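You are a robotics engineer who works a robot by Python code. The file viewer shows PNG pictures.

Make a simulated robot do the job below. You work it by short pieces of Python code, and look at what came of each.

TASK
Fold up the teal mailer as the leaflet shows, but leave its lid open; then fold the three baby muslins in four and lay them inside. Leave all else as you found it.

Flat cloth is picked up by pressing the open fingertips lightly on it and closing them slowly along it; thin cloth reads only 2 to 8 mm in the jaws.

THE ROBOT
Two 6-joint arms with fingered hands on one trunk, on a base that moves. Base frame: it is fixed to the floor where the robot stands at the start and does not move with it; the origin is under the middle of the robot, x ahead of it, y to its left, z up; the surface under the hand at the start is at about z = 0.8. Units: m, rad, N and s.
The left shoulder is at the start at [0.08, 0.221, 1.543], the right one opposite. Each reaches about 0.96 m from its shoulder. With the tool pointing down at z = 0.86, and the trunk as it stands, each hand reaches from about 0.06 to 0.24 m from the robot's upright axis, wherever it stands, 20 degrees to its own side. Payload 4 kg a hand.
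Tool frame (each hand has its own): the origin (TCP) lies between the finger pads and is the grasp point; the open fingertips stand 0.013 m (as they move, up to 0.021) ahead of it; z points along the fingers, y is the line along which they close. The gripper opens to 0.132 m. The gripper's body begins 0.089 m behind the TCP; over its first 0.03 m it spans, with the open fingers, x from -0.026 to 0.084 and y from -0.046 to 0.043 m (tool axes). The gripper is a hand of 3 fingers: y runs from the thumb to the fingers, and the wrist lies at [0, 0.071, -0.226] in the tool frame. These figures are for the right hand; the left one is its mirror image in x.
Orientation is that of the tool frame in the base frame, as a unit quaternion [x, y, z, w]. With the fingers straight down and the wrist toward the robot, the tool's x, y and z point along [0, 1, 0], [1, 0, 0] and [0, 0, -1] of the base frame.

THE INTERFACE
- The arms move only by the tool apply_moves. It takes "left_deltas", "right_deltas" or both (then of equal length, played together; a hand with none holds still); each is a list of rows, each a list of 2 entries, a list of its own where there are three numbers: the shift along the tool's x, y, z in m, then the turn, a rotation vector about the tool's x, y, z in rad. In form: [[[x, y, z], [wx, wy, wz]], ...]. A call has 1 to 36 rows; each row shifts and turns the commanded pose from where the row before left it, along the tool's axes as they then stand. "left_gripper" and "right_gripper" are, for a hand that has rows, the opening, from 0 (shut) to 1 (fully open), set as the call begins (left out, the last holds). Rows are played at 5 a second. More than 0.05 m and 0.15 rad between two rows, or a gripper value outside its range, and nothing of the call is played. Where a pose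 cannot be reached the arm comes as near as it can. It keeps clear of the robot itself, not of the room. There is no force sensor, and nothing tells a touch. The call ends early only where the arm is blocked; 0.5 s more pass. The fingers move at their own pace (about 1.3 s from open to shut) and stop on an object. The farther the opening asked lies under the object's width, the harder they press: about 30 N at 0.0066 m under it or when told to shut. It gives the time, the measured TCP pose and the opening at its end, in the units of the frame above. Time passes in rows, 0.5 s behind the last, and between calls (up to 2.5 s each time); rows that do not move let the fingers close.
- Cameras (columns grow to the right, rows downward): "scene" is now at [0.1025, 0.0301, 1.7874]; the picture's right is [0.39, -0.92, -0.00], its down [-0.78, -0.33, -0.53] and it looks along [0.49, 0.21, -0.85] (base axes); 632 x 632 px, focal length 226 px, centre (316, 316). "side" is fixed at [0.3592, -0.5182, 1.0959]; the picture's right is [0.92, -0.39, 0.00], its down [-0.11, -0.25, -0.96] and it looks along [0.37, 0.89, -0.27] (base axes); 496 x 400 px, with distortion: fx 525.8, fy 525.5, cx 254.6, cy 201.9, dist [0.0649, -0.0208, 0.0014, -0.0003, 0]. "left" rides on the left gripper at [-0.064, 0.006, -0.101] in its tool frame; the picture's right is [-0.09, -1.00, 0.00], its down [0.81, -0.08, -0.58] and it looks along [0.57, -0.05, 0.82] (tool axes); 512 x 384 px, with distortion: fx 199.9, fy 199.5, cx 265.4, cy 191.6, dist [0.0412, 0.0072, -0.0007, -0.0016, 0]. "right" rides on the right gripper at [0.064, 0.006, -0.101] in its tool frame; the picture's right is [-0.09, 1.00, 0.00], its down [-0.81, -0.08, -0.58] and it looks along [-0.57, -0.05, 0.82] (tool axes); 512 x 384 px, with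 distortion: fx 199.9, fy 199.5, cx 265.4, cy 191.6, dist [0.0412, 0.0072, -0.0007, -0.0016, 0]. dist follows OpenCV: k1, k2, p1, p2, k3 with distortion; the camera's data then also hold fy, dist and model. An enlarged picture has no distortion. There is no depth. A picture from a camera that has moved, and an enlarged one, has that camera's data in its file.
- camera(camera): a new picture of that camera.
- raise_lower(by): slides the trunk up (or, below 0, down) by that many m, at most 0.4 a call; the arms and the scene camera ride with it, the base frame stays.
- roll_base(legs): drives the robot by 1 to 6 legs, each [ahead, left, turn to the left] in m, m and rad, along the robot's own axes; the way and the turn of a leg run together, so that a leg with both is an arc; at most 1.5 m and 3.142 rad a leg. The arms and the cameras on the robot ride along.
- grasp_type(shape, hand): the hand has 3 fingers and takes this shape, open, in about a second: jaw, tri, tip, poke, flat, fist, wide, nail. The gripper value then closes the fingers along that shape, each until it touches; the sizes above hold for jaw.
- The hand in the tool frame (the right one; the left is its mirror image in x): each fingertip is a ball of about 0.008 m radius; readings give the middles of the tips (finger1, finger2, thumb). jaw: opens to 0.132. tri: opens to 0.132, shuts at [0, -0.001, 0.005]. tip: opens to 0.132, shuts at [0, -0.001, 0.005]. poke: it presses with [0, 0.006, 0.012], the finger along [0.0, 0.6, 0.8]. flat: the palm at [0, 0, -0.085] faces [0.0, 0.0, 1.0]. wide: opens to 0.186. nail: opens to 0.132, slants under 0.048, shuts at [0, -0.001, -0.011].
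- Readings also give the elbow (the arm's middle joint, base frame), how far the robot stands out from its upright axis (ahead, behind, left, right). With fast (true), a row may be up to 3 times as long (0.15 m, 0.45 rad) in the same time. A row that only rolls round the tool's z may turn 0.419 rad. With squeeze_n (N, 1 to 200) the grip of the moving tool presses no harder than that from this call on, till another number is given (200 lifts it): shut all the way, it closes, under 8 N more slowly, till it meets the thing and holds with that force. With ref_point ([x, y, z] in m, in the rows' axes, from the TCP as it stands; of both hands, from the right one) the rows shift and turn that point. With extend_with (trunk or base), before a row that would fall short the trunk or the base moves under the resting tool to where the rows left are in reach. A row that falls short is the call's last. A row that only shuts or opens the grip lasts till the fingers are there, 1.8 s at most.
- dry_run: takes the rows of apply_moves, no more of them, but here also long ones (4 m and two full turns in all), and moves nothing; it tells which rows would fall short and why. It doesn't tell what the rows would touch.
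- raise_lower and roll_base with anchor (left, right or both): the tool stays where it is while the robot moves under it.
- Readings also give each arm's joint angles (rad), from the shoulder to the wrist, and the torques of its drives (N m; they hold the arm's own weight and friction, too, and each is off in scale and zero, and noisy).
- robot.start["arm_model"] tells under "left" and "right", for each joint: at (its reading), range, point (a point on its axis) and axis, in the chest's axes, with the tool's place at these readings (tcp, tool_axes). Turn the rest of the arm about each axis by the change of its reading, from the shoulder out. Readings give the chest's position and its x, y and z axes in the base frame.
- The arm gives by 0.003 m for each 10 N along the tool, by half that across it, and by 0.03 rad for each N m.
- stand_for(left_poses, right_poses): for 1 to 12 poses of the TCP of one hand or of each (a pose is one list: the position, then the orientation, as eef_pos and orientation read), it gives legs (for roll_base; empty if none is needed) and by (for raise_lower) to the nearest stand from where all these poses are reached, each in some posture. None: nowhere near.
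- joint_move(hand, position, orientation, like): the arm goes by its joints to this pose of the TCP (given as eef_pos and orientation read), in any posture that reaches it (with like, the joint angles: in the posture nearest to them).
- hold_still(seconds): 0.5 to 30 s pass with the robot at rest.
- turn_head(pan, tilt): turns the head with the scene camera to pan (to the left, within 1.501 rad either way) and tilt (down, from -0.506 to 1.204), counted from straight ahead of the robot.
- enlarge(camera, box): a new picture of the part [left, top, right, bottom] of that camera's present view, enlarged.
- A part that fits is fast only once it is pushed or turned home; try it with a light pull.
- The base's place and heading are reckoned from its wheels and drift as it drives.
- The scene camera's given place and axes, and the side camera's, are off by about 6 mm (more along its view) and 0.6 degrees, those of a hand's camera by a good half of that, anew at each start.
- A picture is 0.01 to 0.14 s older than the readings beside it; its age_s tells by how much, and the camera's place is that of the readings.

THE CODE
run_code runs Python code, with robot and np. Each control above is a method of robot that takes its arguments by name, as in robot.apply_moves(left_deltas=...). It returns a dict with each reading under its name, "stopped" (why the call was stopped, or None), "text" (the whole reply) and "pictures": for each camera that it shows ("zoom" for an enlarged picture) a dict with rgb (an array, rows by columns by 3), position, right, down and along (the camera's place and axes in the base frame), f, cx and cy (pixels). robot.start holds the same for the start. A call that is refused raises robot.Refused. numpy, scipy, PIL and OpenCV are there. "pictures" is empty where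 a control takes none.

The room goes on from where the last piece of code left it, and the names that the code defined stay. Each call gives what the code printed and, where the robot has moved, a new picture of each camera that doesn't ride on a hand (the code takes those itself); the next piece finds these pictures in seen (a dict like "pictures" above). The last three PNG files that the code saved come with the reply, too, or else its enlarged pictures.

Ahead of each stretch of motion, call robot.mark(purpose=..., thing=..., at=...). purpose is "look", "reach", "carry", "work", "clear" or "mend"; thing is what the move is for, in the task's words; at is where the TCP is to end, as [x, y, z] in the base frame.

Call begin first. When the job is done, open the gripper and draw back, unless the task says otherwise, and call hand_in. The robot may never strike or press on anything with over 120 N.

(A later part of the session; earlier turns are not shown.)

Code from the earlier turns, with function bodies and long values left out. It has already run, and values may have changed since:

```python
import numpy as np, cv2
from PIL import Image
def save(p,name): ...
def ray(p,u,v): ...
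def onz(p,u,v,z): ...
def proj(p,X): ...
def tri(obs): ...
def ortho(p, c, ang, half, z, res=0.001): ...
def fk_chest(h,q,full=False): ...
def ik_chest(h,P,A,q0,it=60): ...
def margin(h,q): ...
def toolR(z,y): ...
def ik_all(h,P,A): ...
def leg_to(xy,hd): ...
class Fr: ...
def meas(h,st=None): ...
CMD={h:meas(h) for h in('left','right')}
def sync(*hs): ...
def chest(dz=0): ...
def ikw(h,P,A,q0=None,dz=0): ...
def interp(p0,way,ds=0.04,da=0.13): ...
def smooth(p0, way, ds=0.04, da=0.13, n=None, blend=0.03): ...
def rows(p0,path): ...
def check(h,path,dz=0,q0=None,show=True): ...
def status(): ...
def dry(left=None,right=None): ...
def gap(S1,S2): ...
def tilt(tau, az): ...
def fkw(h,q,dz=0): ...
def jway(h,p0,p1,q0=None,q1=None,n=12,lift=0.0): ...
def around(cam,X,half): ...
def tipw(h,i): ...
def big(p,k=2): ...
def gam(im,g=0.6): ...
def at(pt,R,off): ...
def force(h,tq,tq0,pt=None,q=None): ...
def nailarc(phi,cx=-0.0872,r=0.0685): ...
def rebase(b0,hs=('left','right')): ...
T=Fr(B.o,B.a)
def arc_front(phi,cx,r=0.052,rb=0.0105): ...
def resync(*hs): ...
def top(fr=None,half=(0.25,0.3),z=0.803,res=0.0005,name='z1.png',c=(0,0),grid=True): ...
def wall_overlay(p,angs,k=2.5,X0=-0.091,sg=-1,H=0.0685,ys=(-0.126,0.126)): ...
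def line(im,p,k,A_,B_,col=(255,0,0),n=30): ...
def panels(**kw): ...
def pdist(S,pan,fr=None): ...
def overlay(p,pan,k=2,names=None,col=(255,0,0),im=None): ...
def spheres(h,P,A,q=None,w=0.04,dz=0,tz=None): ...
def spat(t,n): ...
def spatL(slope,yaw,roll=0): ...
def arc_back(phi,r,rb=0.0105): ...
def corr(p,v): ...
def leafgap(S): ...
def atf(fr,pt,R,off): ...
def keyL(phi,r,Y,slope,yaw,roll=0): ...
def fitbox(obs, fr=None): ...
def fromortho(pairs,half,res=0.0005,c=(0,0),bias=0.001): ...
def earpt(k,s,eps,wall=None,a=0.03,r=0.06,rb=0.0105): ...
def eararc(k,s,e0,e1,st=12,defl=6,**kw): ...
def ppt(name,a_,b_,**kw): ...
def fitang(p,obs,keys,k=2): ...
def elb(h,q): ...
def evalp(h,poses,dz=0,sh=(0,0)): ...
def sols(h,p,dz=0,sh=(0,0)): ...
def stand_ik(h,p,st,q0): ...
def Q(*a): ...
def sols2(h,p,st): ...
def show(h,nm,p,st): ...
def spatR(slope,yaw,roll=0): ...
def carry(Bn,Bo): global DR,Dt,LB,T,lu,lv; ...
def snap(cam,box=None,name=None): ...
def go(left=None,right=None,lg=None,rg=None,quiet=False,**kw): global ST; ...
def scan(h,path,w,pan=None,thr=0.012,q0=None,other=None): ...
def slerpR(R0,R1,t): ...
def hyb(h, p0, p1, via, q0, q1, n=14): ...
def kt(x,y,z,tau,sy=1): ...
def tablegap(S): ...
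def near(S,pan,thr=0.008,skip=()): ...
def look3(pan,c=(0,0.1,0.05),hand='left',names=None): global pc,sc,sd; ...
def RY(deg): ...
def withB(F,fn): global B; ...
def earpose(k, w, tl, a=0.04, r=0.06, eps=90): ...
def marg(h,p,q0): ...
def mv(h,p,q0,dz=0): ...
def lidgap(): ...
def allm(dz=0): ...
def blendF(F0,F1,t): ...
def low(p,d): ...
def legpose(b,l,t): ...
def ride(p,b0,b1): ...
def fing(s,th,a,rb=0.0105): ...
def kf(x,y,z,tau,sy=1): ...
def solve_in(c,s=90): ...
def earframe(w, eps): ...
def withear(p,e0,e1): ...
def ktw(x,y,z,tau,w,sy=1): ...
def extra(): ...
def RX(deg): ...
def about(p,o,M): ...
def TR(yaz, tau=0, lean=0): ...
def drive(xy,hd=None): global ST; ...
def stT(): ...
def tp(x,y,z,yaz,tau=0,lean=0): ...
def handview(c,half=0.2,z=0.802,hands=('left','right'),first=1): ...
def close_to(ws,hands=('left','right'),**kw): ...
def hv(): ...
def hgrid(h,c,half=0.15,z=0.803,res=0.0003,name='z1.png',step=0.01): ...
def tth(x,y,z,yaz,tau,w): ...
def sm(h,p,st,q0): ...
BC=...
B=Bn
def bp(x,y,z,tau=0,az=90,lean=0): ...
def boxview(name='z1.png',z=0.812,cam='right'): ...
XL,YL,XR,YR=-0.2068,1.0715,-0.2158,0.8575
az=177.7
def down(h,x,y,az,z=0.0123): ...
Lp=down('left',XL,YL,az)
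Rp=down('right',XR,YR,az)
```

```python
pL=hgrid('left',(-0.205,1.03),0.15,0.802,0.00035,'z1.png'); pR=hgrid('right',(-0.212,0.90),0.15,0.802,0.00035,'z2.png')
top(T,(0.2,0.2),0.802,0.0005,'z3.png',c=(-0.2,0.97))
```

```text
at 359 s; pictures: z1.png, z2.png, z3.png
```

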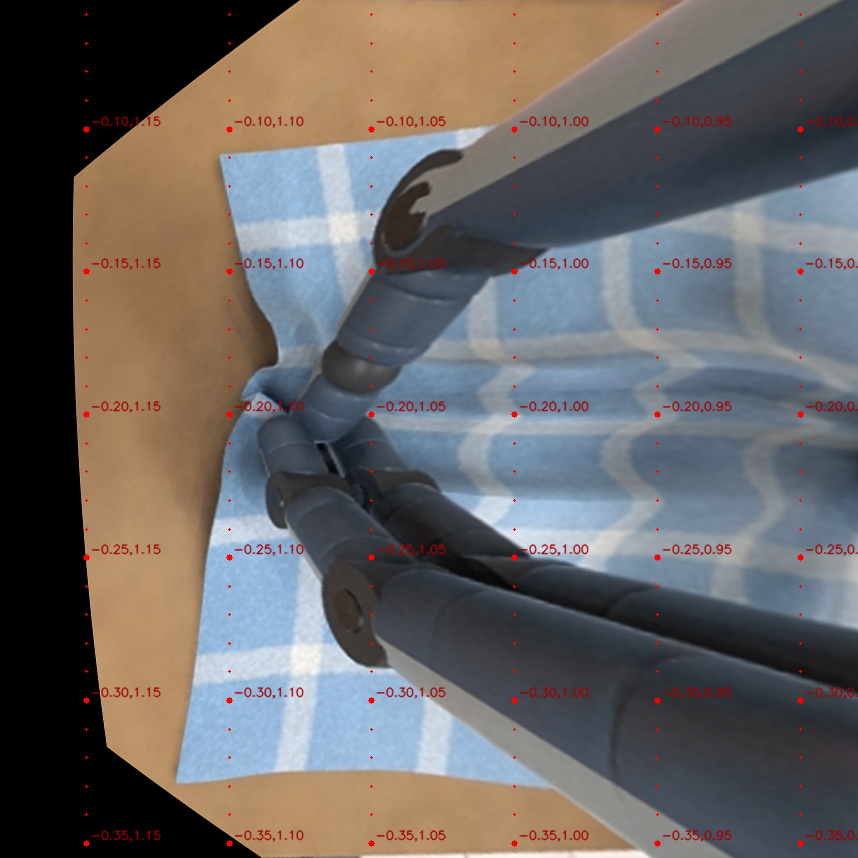

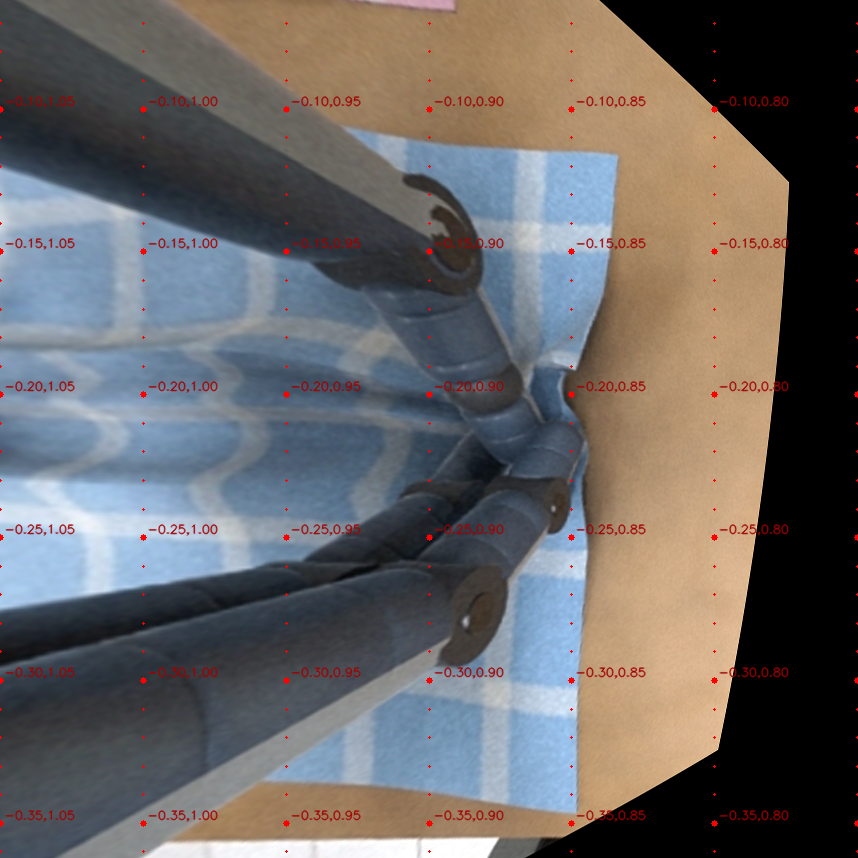

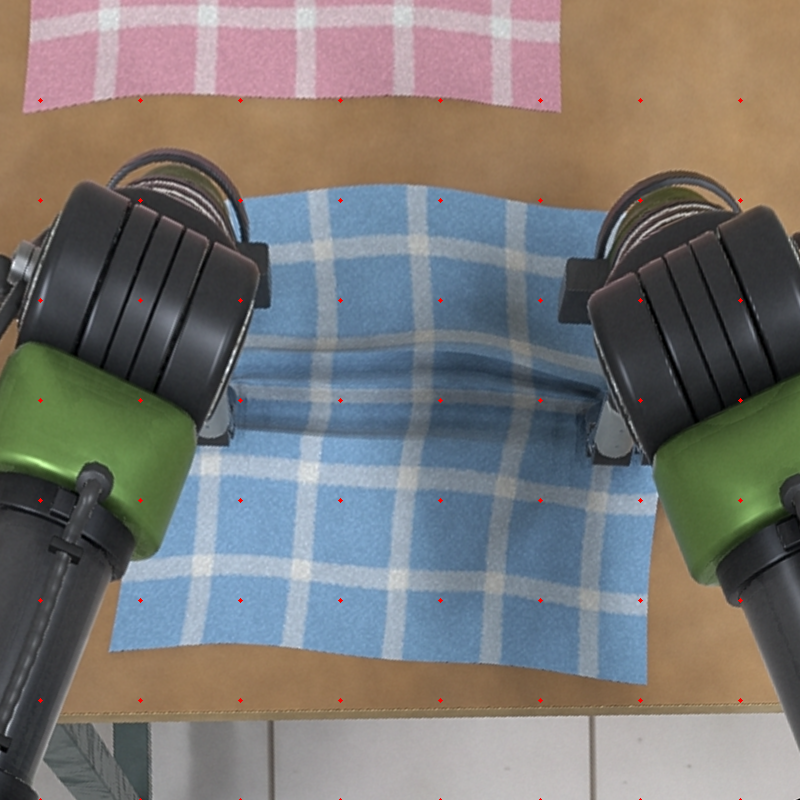

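```python
robot.mark(purpose='work',thing='blue baby muslin (fold in half)',at=[float(v) for v in T.p(-0.10,0.857,0.16)])
def lift(h,x0,y0,y1):
    return smooth(CMD[h],[tp(x0+0.003,y0,0.04,178,1,0),tp(-0.19,y0,0.09,179,-3,0),tp(-0.15,y1,0.14,180,-6,0),tp(-0.10,y1,0.16,180,-8,0)],0.03,0.1,n=9)
Lp=lift('left',XL,YL,YL+0.0005); Rp=lift('right',XR,YR,YR-0.0005); print(len(Lp),len(Rp))
check('left',Lp); check('right',Rp)
go(Lp,Rp,quiet=True); stT()
hv()
p=snap('scene',around('scene',T.p(-0.1,0.965,0.08),55)); Image.fromarray(np.asarray(p['rgb'])).save('z3.png')
```

```text
9 9
left rows 9 err 0.0000 margin 0.19 jump 0.08 q end [-0.3   0.07  1.79 -0.25 -1.06 -2.81]
right rows 9 err 0.0000 margin 0.17 jump 0.07 q end [-0.27  0.06  1.8  -0.24 -1.06 -2.84]
l tcp [-0.1005  1.0745  0.1609] off mm [-1.5  2.5  1.9] rot [-0.003  0.001 -0.002] w 0.0 tips [[-0.1021, 1.0861, 0.1567], [-0.1008, 1.0624, 0.1563], [-0.0963, 1.0743, 0.1591]]
   q [-0.298, 0.052, 0.0, 1.82, -0.244, -1.068, -2.82] tq [1.04, 11.45, 0.16, 7.17, -0.69, 0.56, -0.47]
r tcp [-0.1001  0.8597  0.1614] off mm [-1.1  2.7  2.4] rot [-0.003  0.003 -0.   ] w 0.0 tips [[-0.0987, 0.8481, 0.1592], [-0.1026, 0.8714, 0.1561], [-0.0985, 0.8596, 0.1605]]
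   q [-0.283, 0.049, 0.0, 1.827, -0.243, -1.073, -2.829] tq [0.31, 11.52, -1.52, 6.92, -0.88, 0.38, -0.4]
t 361.3 stopped None
at 362 s; pictures: scene, side, z1.png, z2.png, z3.png
```

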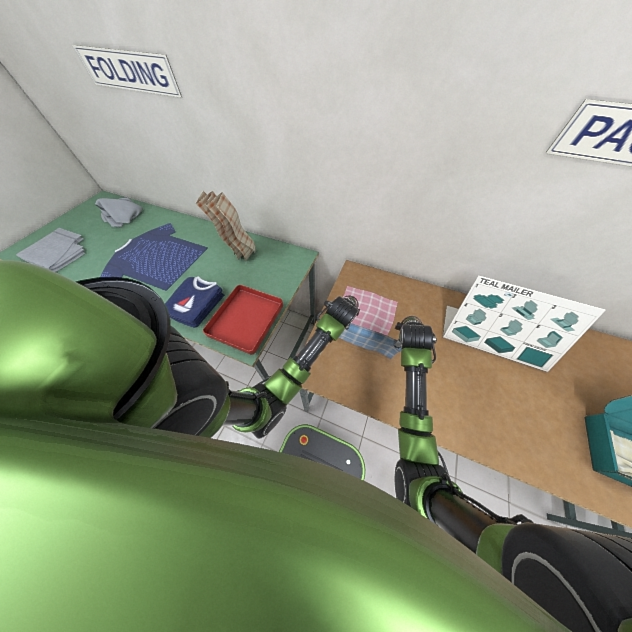

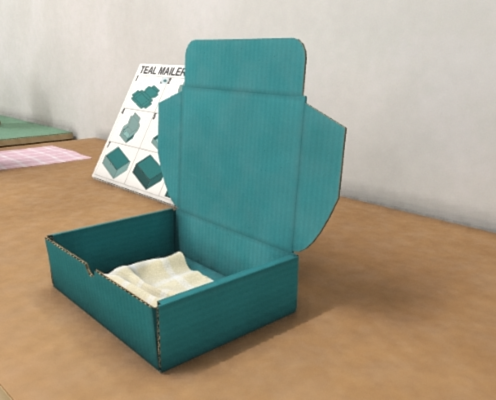

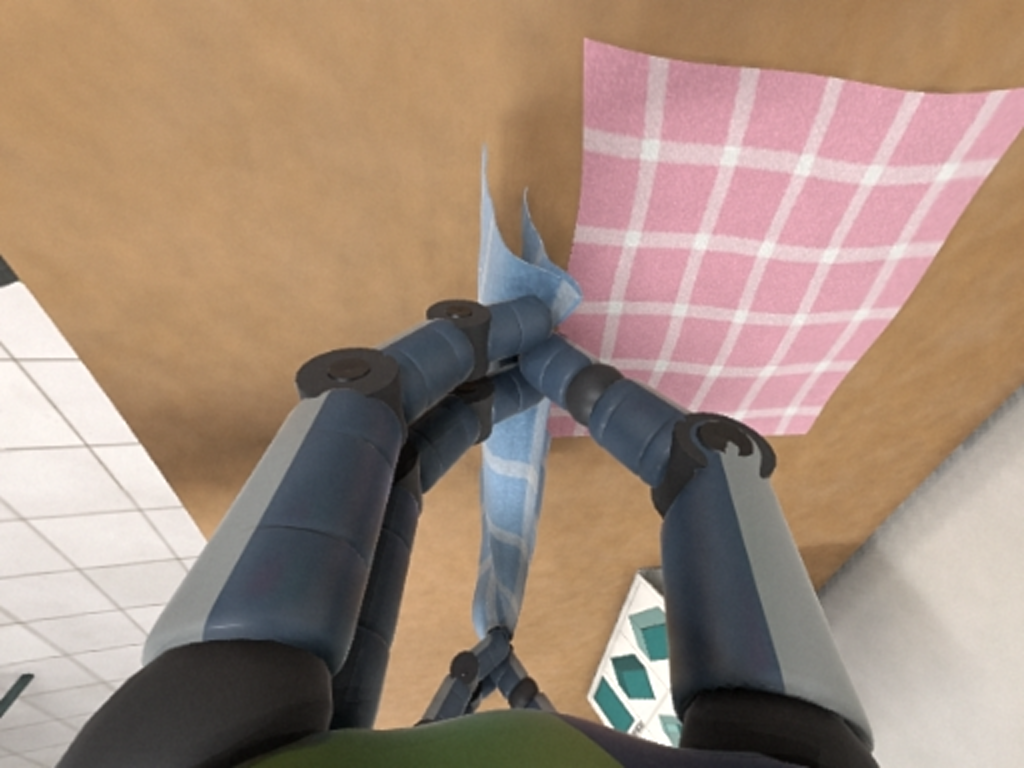

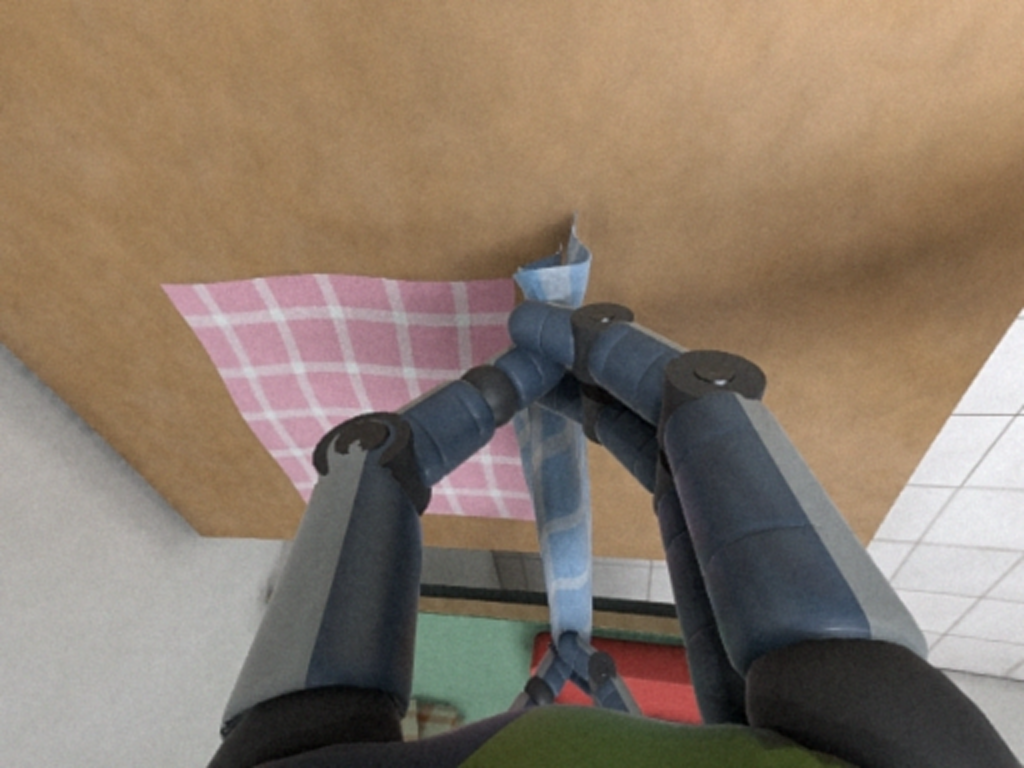

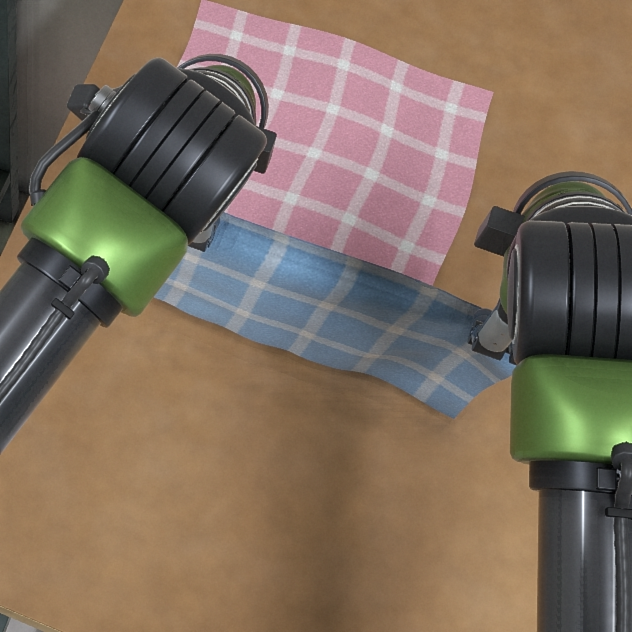

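```python
def onY(p,u,v,Y):
    o,d=ray(p,u,v); o=T.inv(o); d=d@T.R; return (o+d*(Y-o[1])/d[1]).round(3)
pl=snap('left'); pr=snap('right')
for Y in(1.098,1.104,1.11): print('L',Y,onY(pl,485/2,145/2,Y),onY(pl,526/2,188/2,Y))
for Y in(0.825,0.83,0.836): print('R',Y,onY(pr,575/2,213/2,Y),onY(pr,560/2,245/2,Y))
X,e=tri([(pr,575/2,213/2),(p,455,418)]); print(T.inv(X).round(3),e)
a=snap('left',[215,50,315,175]); Image.fromarray(np.asarray(a['rgb'])).save('z1.png')
a=snap('right',[235,85,325,175]); Image.fromarray(np.asarray(a['rgb'])).save('z2.png')
```

```text
L 1.098 [-0.097  1.098 -0.18 ] [-0.084  1.098  0.014]
L 1.104 [-0.1    1.104 -0.117] [-0.089  1.104  0.05 ]
L 1.11 [-0.103  1.11  -0.053] [-0.094  1.11   0.085]
R 0.825 [-0.112  0.825  0.131] [-0.11   0.825  0.163]
R 0.83 [-0.111  0.83   0.109] [-0.108  0.83   0.145]
R 0.836 [-0.109  0.836  0.082] [-0.106  0.836  0.125]
[-0.106  0.849  0.022] [0.4539656309408321, 0.6917694906576436]
at 362 s; pictures: z1.png, z2.png
```

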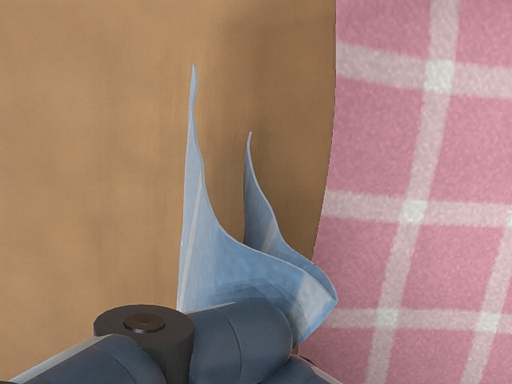

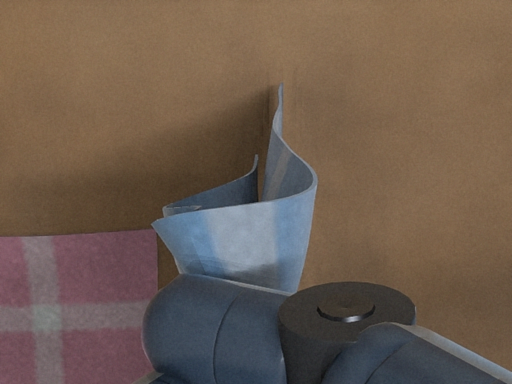

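```python
robot.mark(purpose='carry',thing='blue baby muslin',at=[float(v) for v in T.p(-0.09,0.50,0.16)])
drive((-0.648,0.612))
stT(); hv()
pb=snap('scene',around('scene',B.p(0,0,0.05),70)); im=np.ascontiguousarray(pb['rgb']).copy()
for c in BC:
    u=proj(pb,B.p(*c)); cv2.circle(im,(int(round(u[0])),int(round(u[1]))),3,(255,0,0),-1); print(c,u.round(0))
Image.fromarray(cv2.resize(gam(im,0.7),None,fx=2,fy=2,interpolation=cv2.INTER_CUBIC)).save('z3.png')
```

```text
leg [ 0.01  -0.357 -0.009] stopped None base T [-0.647  0.606  0.   ] -0.001 t 365.0
l tcp [-0.0867  0.7105  0.16  ] off mm [-1. -0.  1.] rot [0. 0. 0.] w 0.0 tips [[-0.0883, 0.7221, 0.1557], [-0.087, 0.6984, 0.1554], [-0.0825, 0.7102, 0.1582]]
   q [-0.298, 0.052, 0.0, 1.819, -0.244, -1.065, -2.822] tq [-0.16, 11.57, 0.34, 6.61, -0.8, 0.44, -0.4]
r tcp [-0.0874  0.4956  0.1615] off mm [-1. -0.  1.] rot [0. 0. 0.] w 0.0 tips [[-0.086, 0.484, 0.1593], [-0.0898, 0.5073, 0.1561], [-0.0857, 0.4955, 0.1606]]
   q [-0.284, 0.049, 0.0, 1.827, -0.244, -1.073, -2.829] tq [1.23, 10.65, -1.29, 7.26, -0.86, 0.49, -0.37]
t 365.0 stopped None
(-0.0925, 0.1275, 0) [ 99. 370.]
(0.0925, 0.1275, 0) [114. 165.]
(-0.092, 0.1275, 0.072) [156. 358.]
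(0.092, 0.1275, 0.072) [166. 141.]
(0.092, -0.1275, 0.072) [515. 274.]
(-0.092, -0.1275, 0.072) [548. 525.]
at 366 s; pictures: scene, side, z1.png, z2.png, z3.png
```

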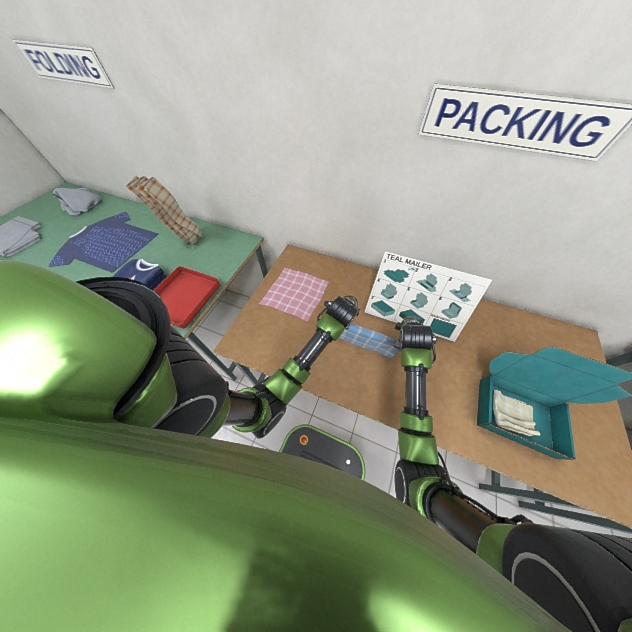

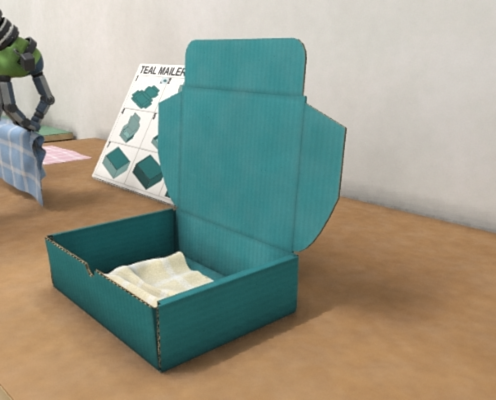

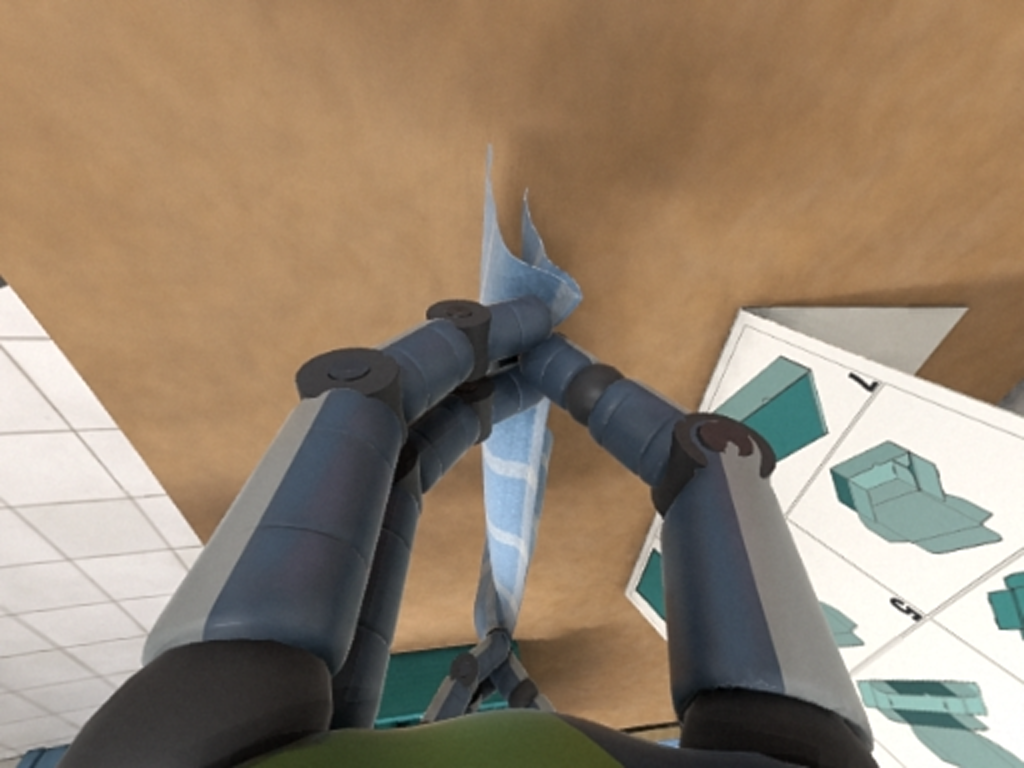

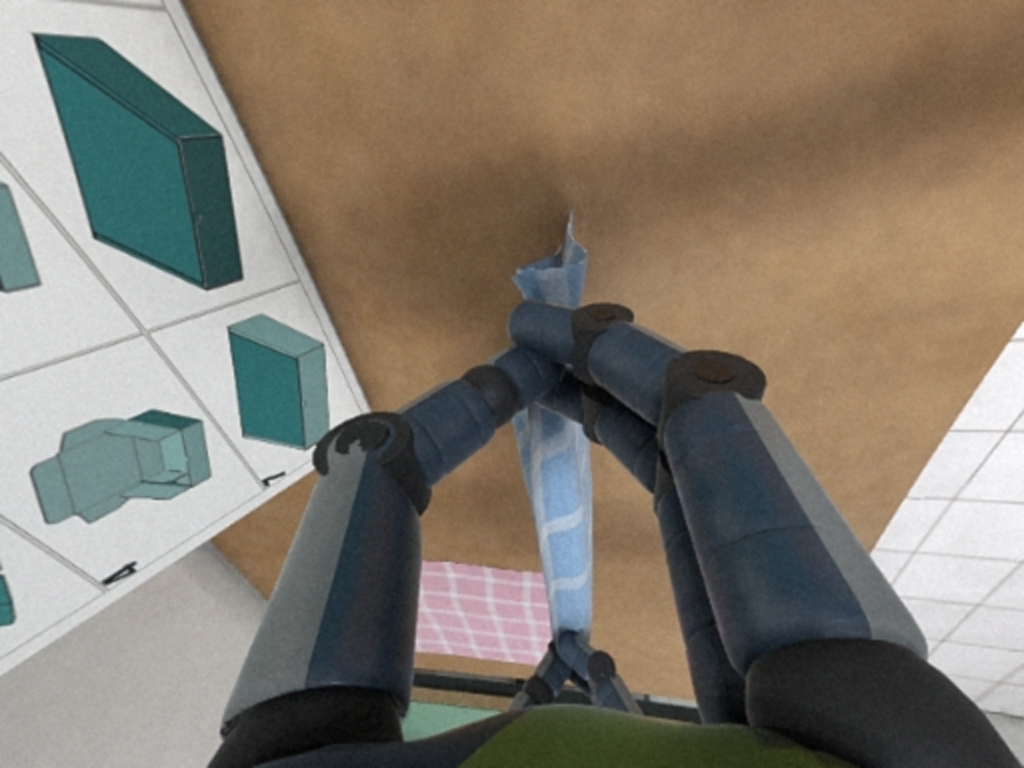

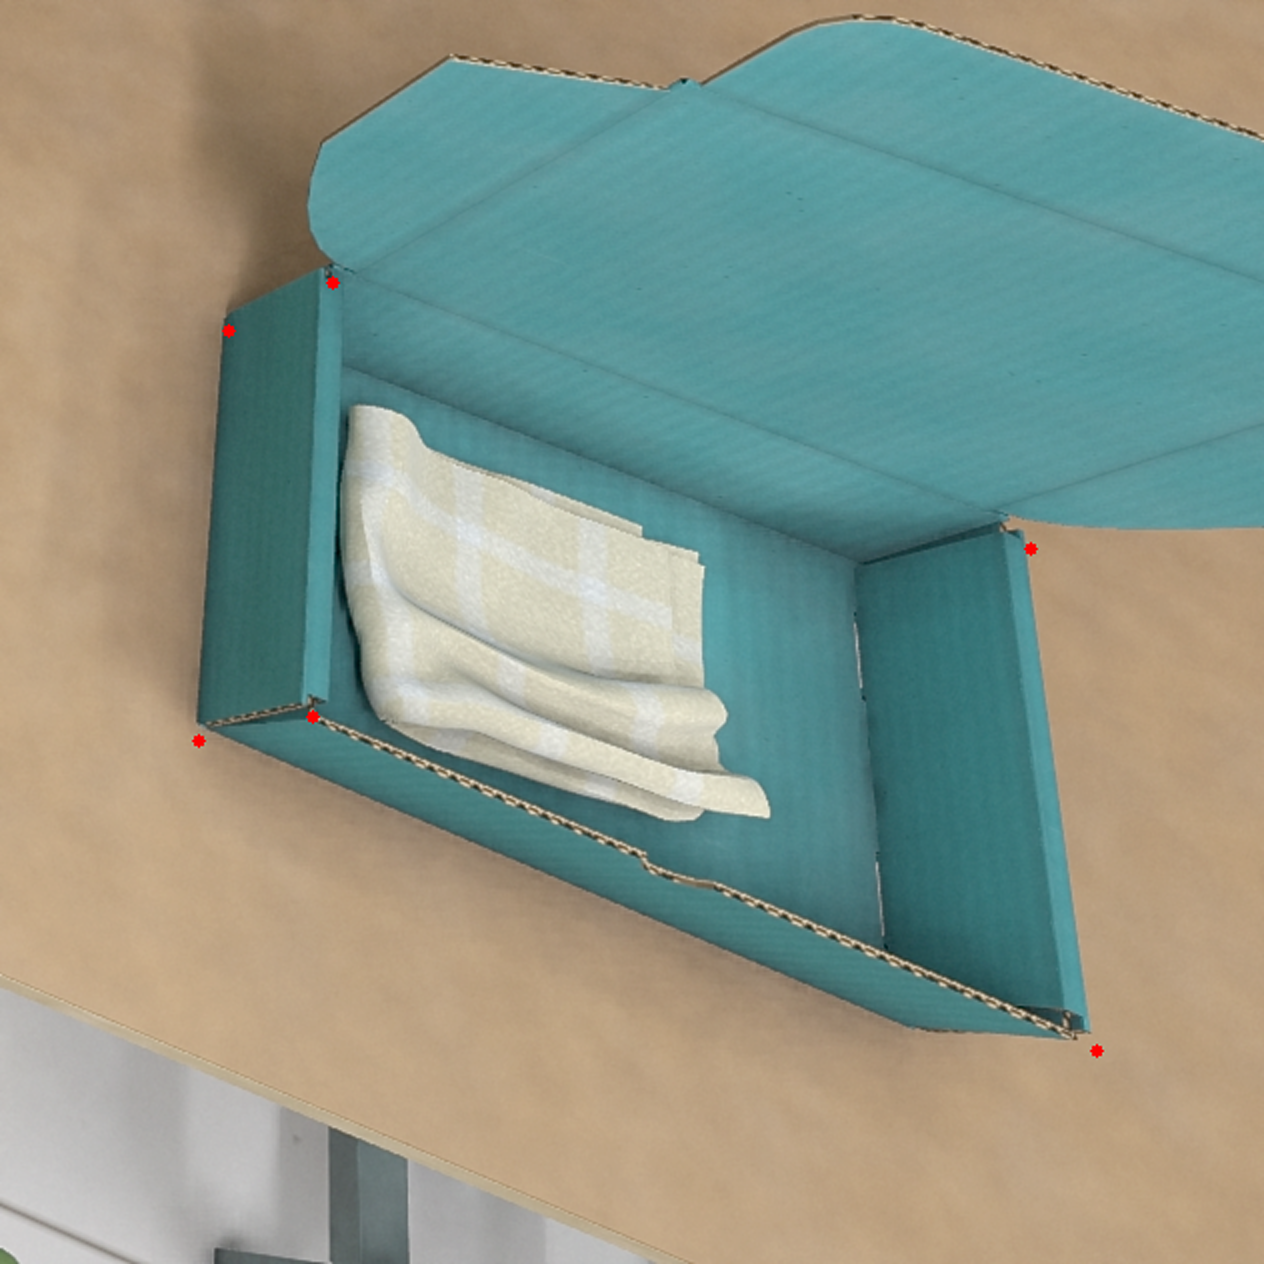

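```python
px=[(197,722),(225,318),(303,702),(321,271),(1022,532),(1089,1030)]
Bn=fitbox([(pb,c,np.array(u)/2-0.25) for c,u in zip(BC,px)])
carry(Bn,B); B=Bn; stT()
a=snap('side',[0,105,130,210]); Image.fromarray(big(a,2)).save('z1.png'); ps=a
```

```text
shift [0.0052 0.0025 0.0018] res [-1.7  2.1 -1.1 -0.   1.8 -0.7  2.5 -1.1 -0.3 -0.3 -1.1  0.1]
l tcp [-0.0907  0.7081  0.16  ] off mm [-1.  0.  1.] rot [0. 0. 0.] w 0.0 tips [[-0.0922, 0.7196, 0.1557], [-0.0911, 0.6959, 0.1554], [-0.0865, 0.7078, 0.1582]]
   q [-0.298, 0.052, 0.0, 1.819, -0.244, -1.065, -2.822] tq [-0.16, 11.57, 0.34, 6.61, -0.8, 0.44, -0.4]
r tcp [-0.0918  0.4932  0.1615] off mm [-1.  0.  1.] rot [0. 0. 0.] w 0.0 tips [[-0.0904, 0.4816, 0.1593], [-0.0942, 0.5049, 0.1561], [-0.0901, 0.4931, 0.1606]]
   q [-0.284, 0.049, 0.0, 1.827, -0.244, -1.073, -2.829] tq [1.23, 10.65, -1.29, 7.26, -0.86, 0.49, -0.37]
t 365.0 stopped None
at 366 s; pictures: z1.png
```

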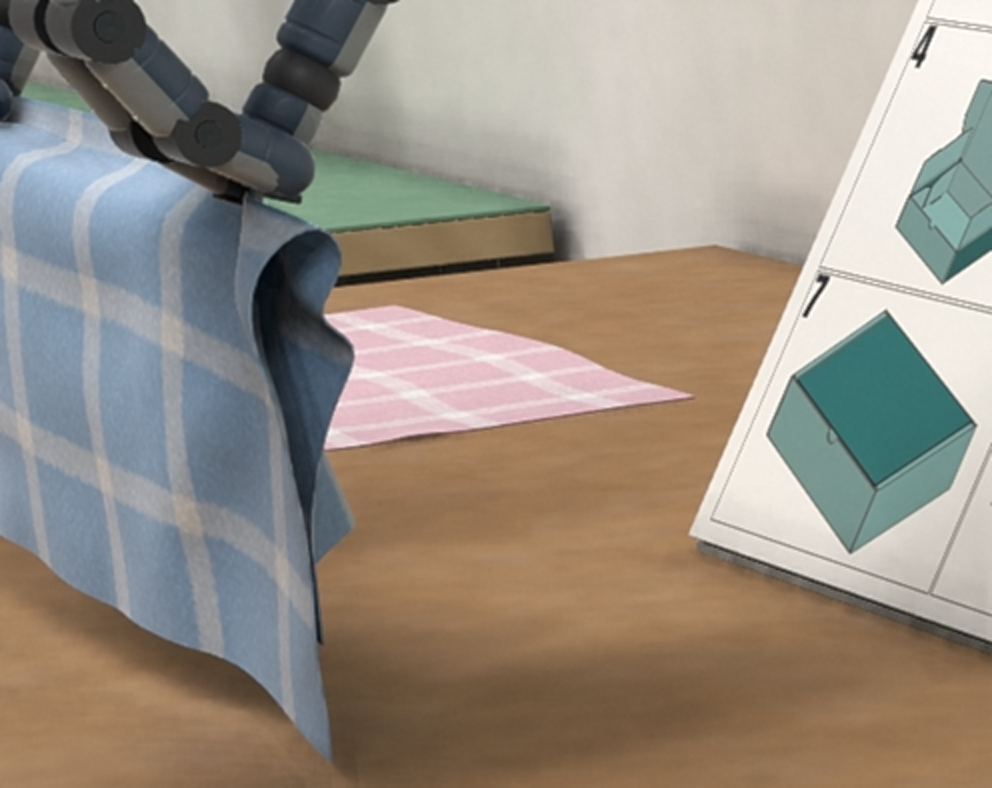

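```python
yl=T.inv(CMD['left'][0])[1]; yr=T.inv(CMD['right'][0])[1]; print(yl,yr)
robot.mark(purpose='work',thing='blue baby muslin (fold in half)',at=[float(v) for v in T.p(-0.225,yr,0.025)])
def both(way,**k):
    return [smooth(CMD[h],[tp(x,y,z,180,t,0) for x,z,t in way],**k) for h,y in(('left',yl),('right',yr))]
Lp,Rp=both([(-0.098,0.142,-8),(-0.115,0.128,-9),(-0.125,0.11,-10)],ds=0.02,da=0.1,n=5,blend=0.01)
go(Lp,Rp,quiet=True); stT(); hv()
a=snap('side',[0,125,130,230]); Image.fromarray(big(a,2)).save('z3.png')
```

```text
0.708060764218656 0.4932074580070613
l tcp [-0.1249  0.7055  0.1102] off mm [-0.9 -2.6  1.2] rot [0.002 0.003 0.   ] w 0.0 tips [[-0.1264, 0.7171, 0.106], [-0.125, 0.6934, 0.1055], [-0.1206, 0.7053, 0.1085]]
   q [-0.337, -0.065, 0.0, 1.791, -0.328, -0.911, -2.714] tq [-0.24, 8.42, 0.3, 7.48, -0.76, 0.48, -0.29]
r tcp [-0.1248  0.4914  0.1095] off mm [-0.8 -1.8  0.5] rot [0.004 0.004 0.002] w 0.0 tips [[-0.1233, 0.4798, 0.1073], [-0.1271, 0.5031, 0.1042], [-0.1231, 0.4913, 0.1087]]
   q [-0.311, -0.072, 0.0, 1.796, -0.297, -0.899, -2.749] tq [0.03, 8.32, -1.8, 7.3, -0.71, 0.57, -0.19]
t 367.4 stopped None
at 368 s; pictures: scene, side, z1.png, z2.png, z3.png
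```

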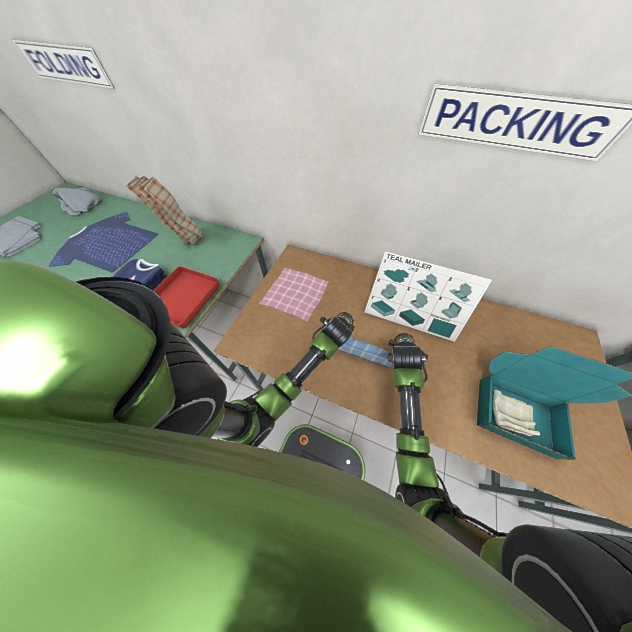

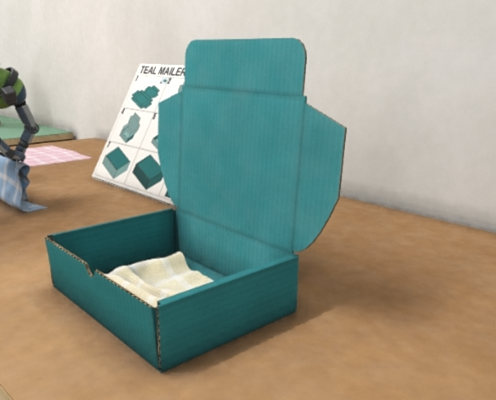

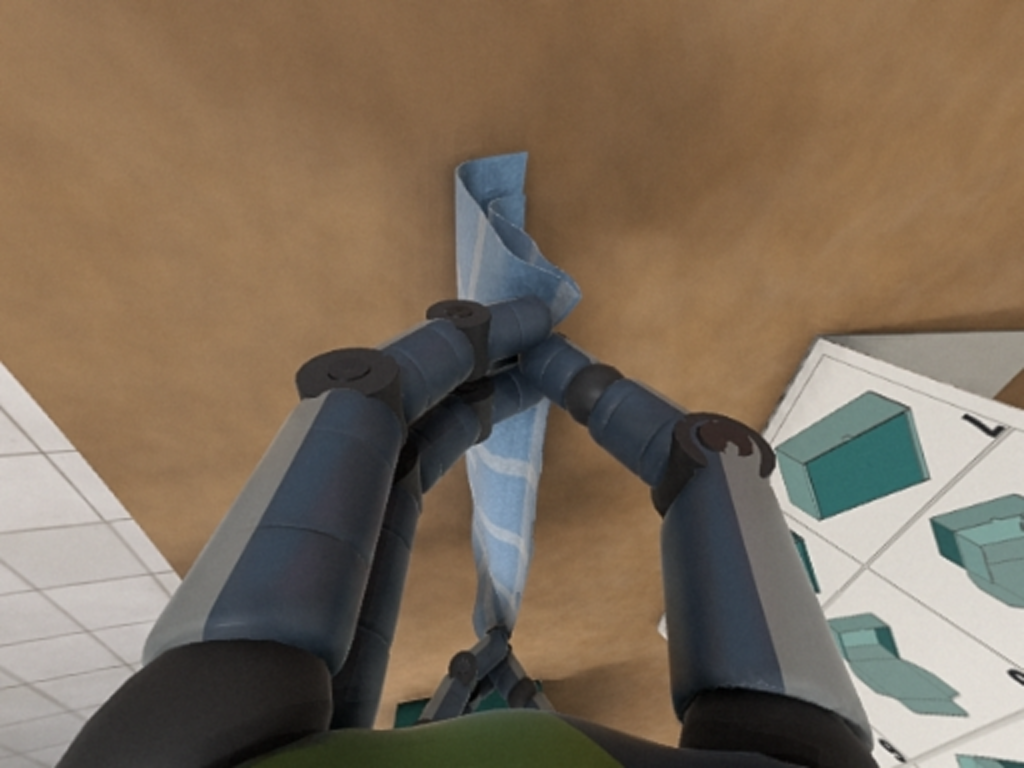

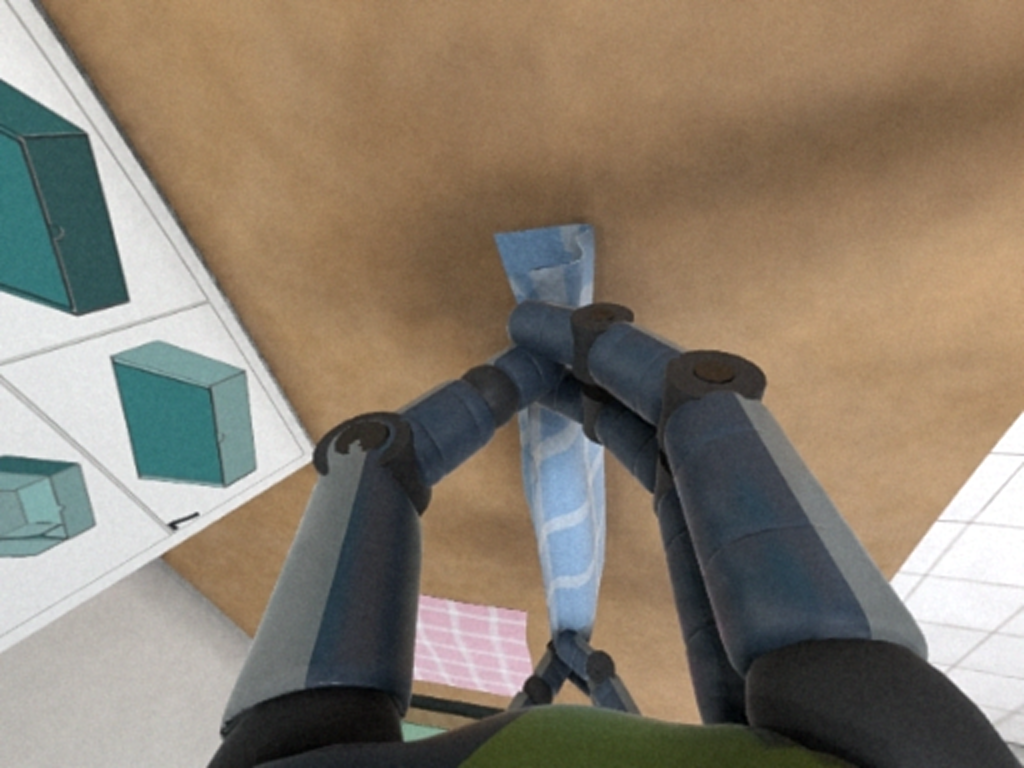

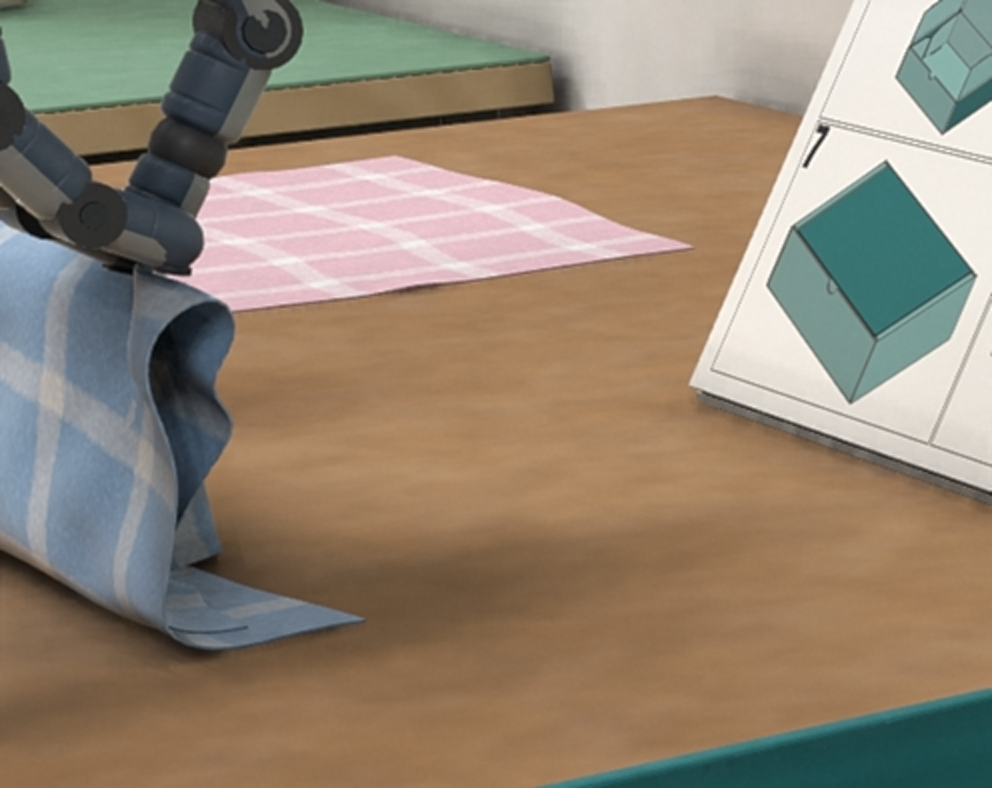

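```python
Lp,Rp=both([(-0.153,0.089,-14),(-0.185,0.062,-18),(-0.212,0.037,-22),(-0.229,0.023,-22)],ds=0.025,da=0.1,blend=0.015)
check('left',Lp); check('right',Rp)
print([tablegap(spheres('right',*Rp[-1],None,w))[0] for w in(0,0.035)])
go(Lp,Rp,quiet=True); stT(); hv()
top(T,(0.15,0.2),0.803,0.0004,'z3.png',c=(-0.18,0.6))
```

```text
left rows 7 err 0.0000 margin 0.31 jump 0.18 q end [-0.53 -0.36  1.71 -1.   -0.56 -1.95]
right rows 7 err 0.0000 margin 0.30 jump 0.18 q end [-0.52 -0.37  1.71 -0.99 -0.55 -1.97]
[np.float64(0.005679924683130784), np.float64(-0.000875690701647662)]
l tcp [-0.229   0.7058  0.0232] off mm [-1.  -2.3  1.2] rot [ 0.002 -0.004 -0.001] w 0.0 tips [[-0.2295, 0.7174, 0.0188], [-0.2281, 0.6937, 0.0186], [-0.2238, 0.7059, 0.0226]]
   q [-0.552, -0.368, 0.0, 1.716, -1.018, -0.578, -1.929] tq [-0.01, 2.14, 0.19, 6.85, -0.71, -0.29, -0.49]
r tcp [-0.2291  0.4915  0.0233] off mm [-1.1 -1.7  1.3] rot [ 0.002 -0.004  0.   ] w 0.0 tips [[-0.2271, 0.4799, 0.0215], [-0.2288, 0.504, 0.0186], [-0.2272, 0.4914, 0.0228]]
   q [-0.517, -0.379, 0.0, 1.723, -1.0, -0.543, -1.955] tq [0.86, 2.81, -1.27, 6.41, -0.7, -0.05, -0.35]
t 369.5 stopped None
at 370 s; pictures: scene, side, z1.png, z2.png, z3.png
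```

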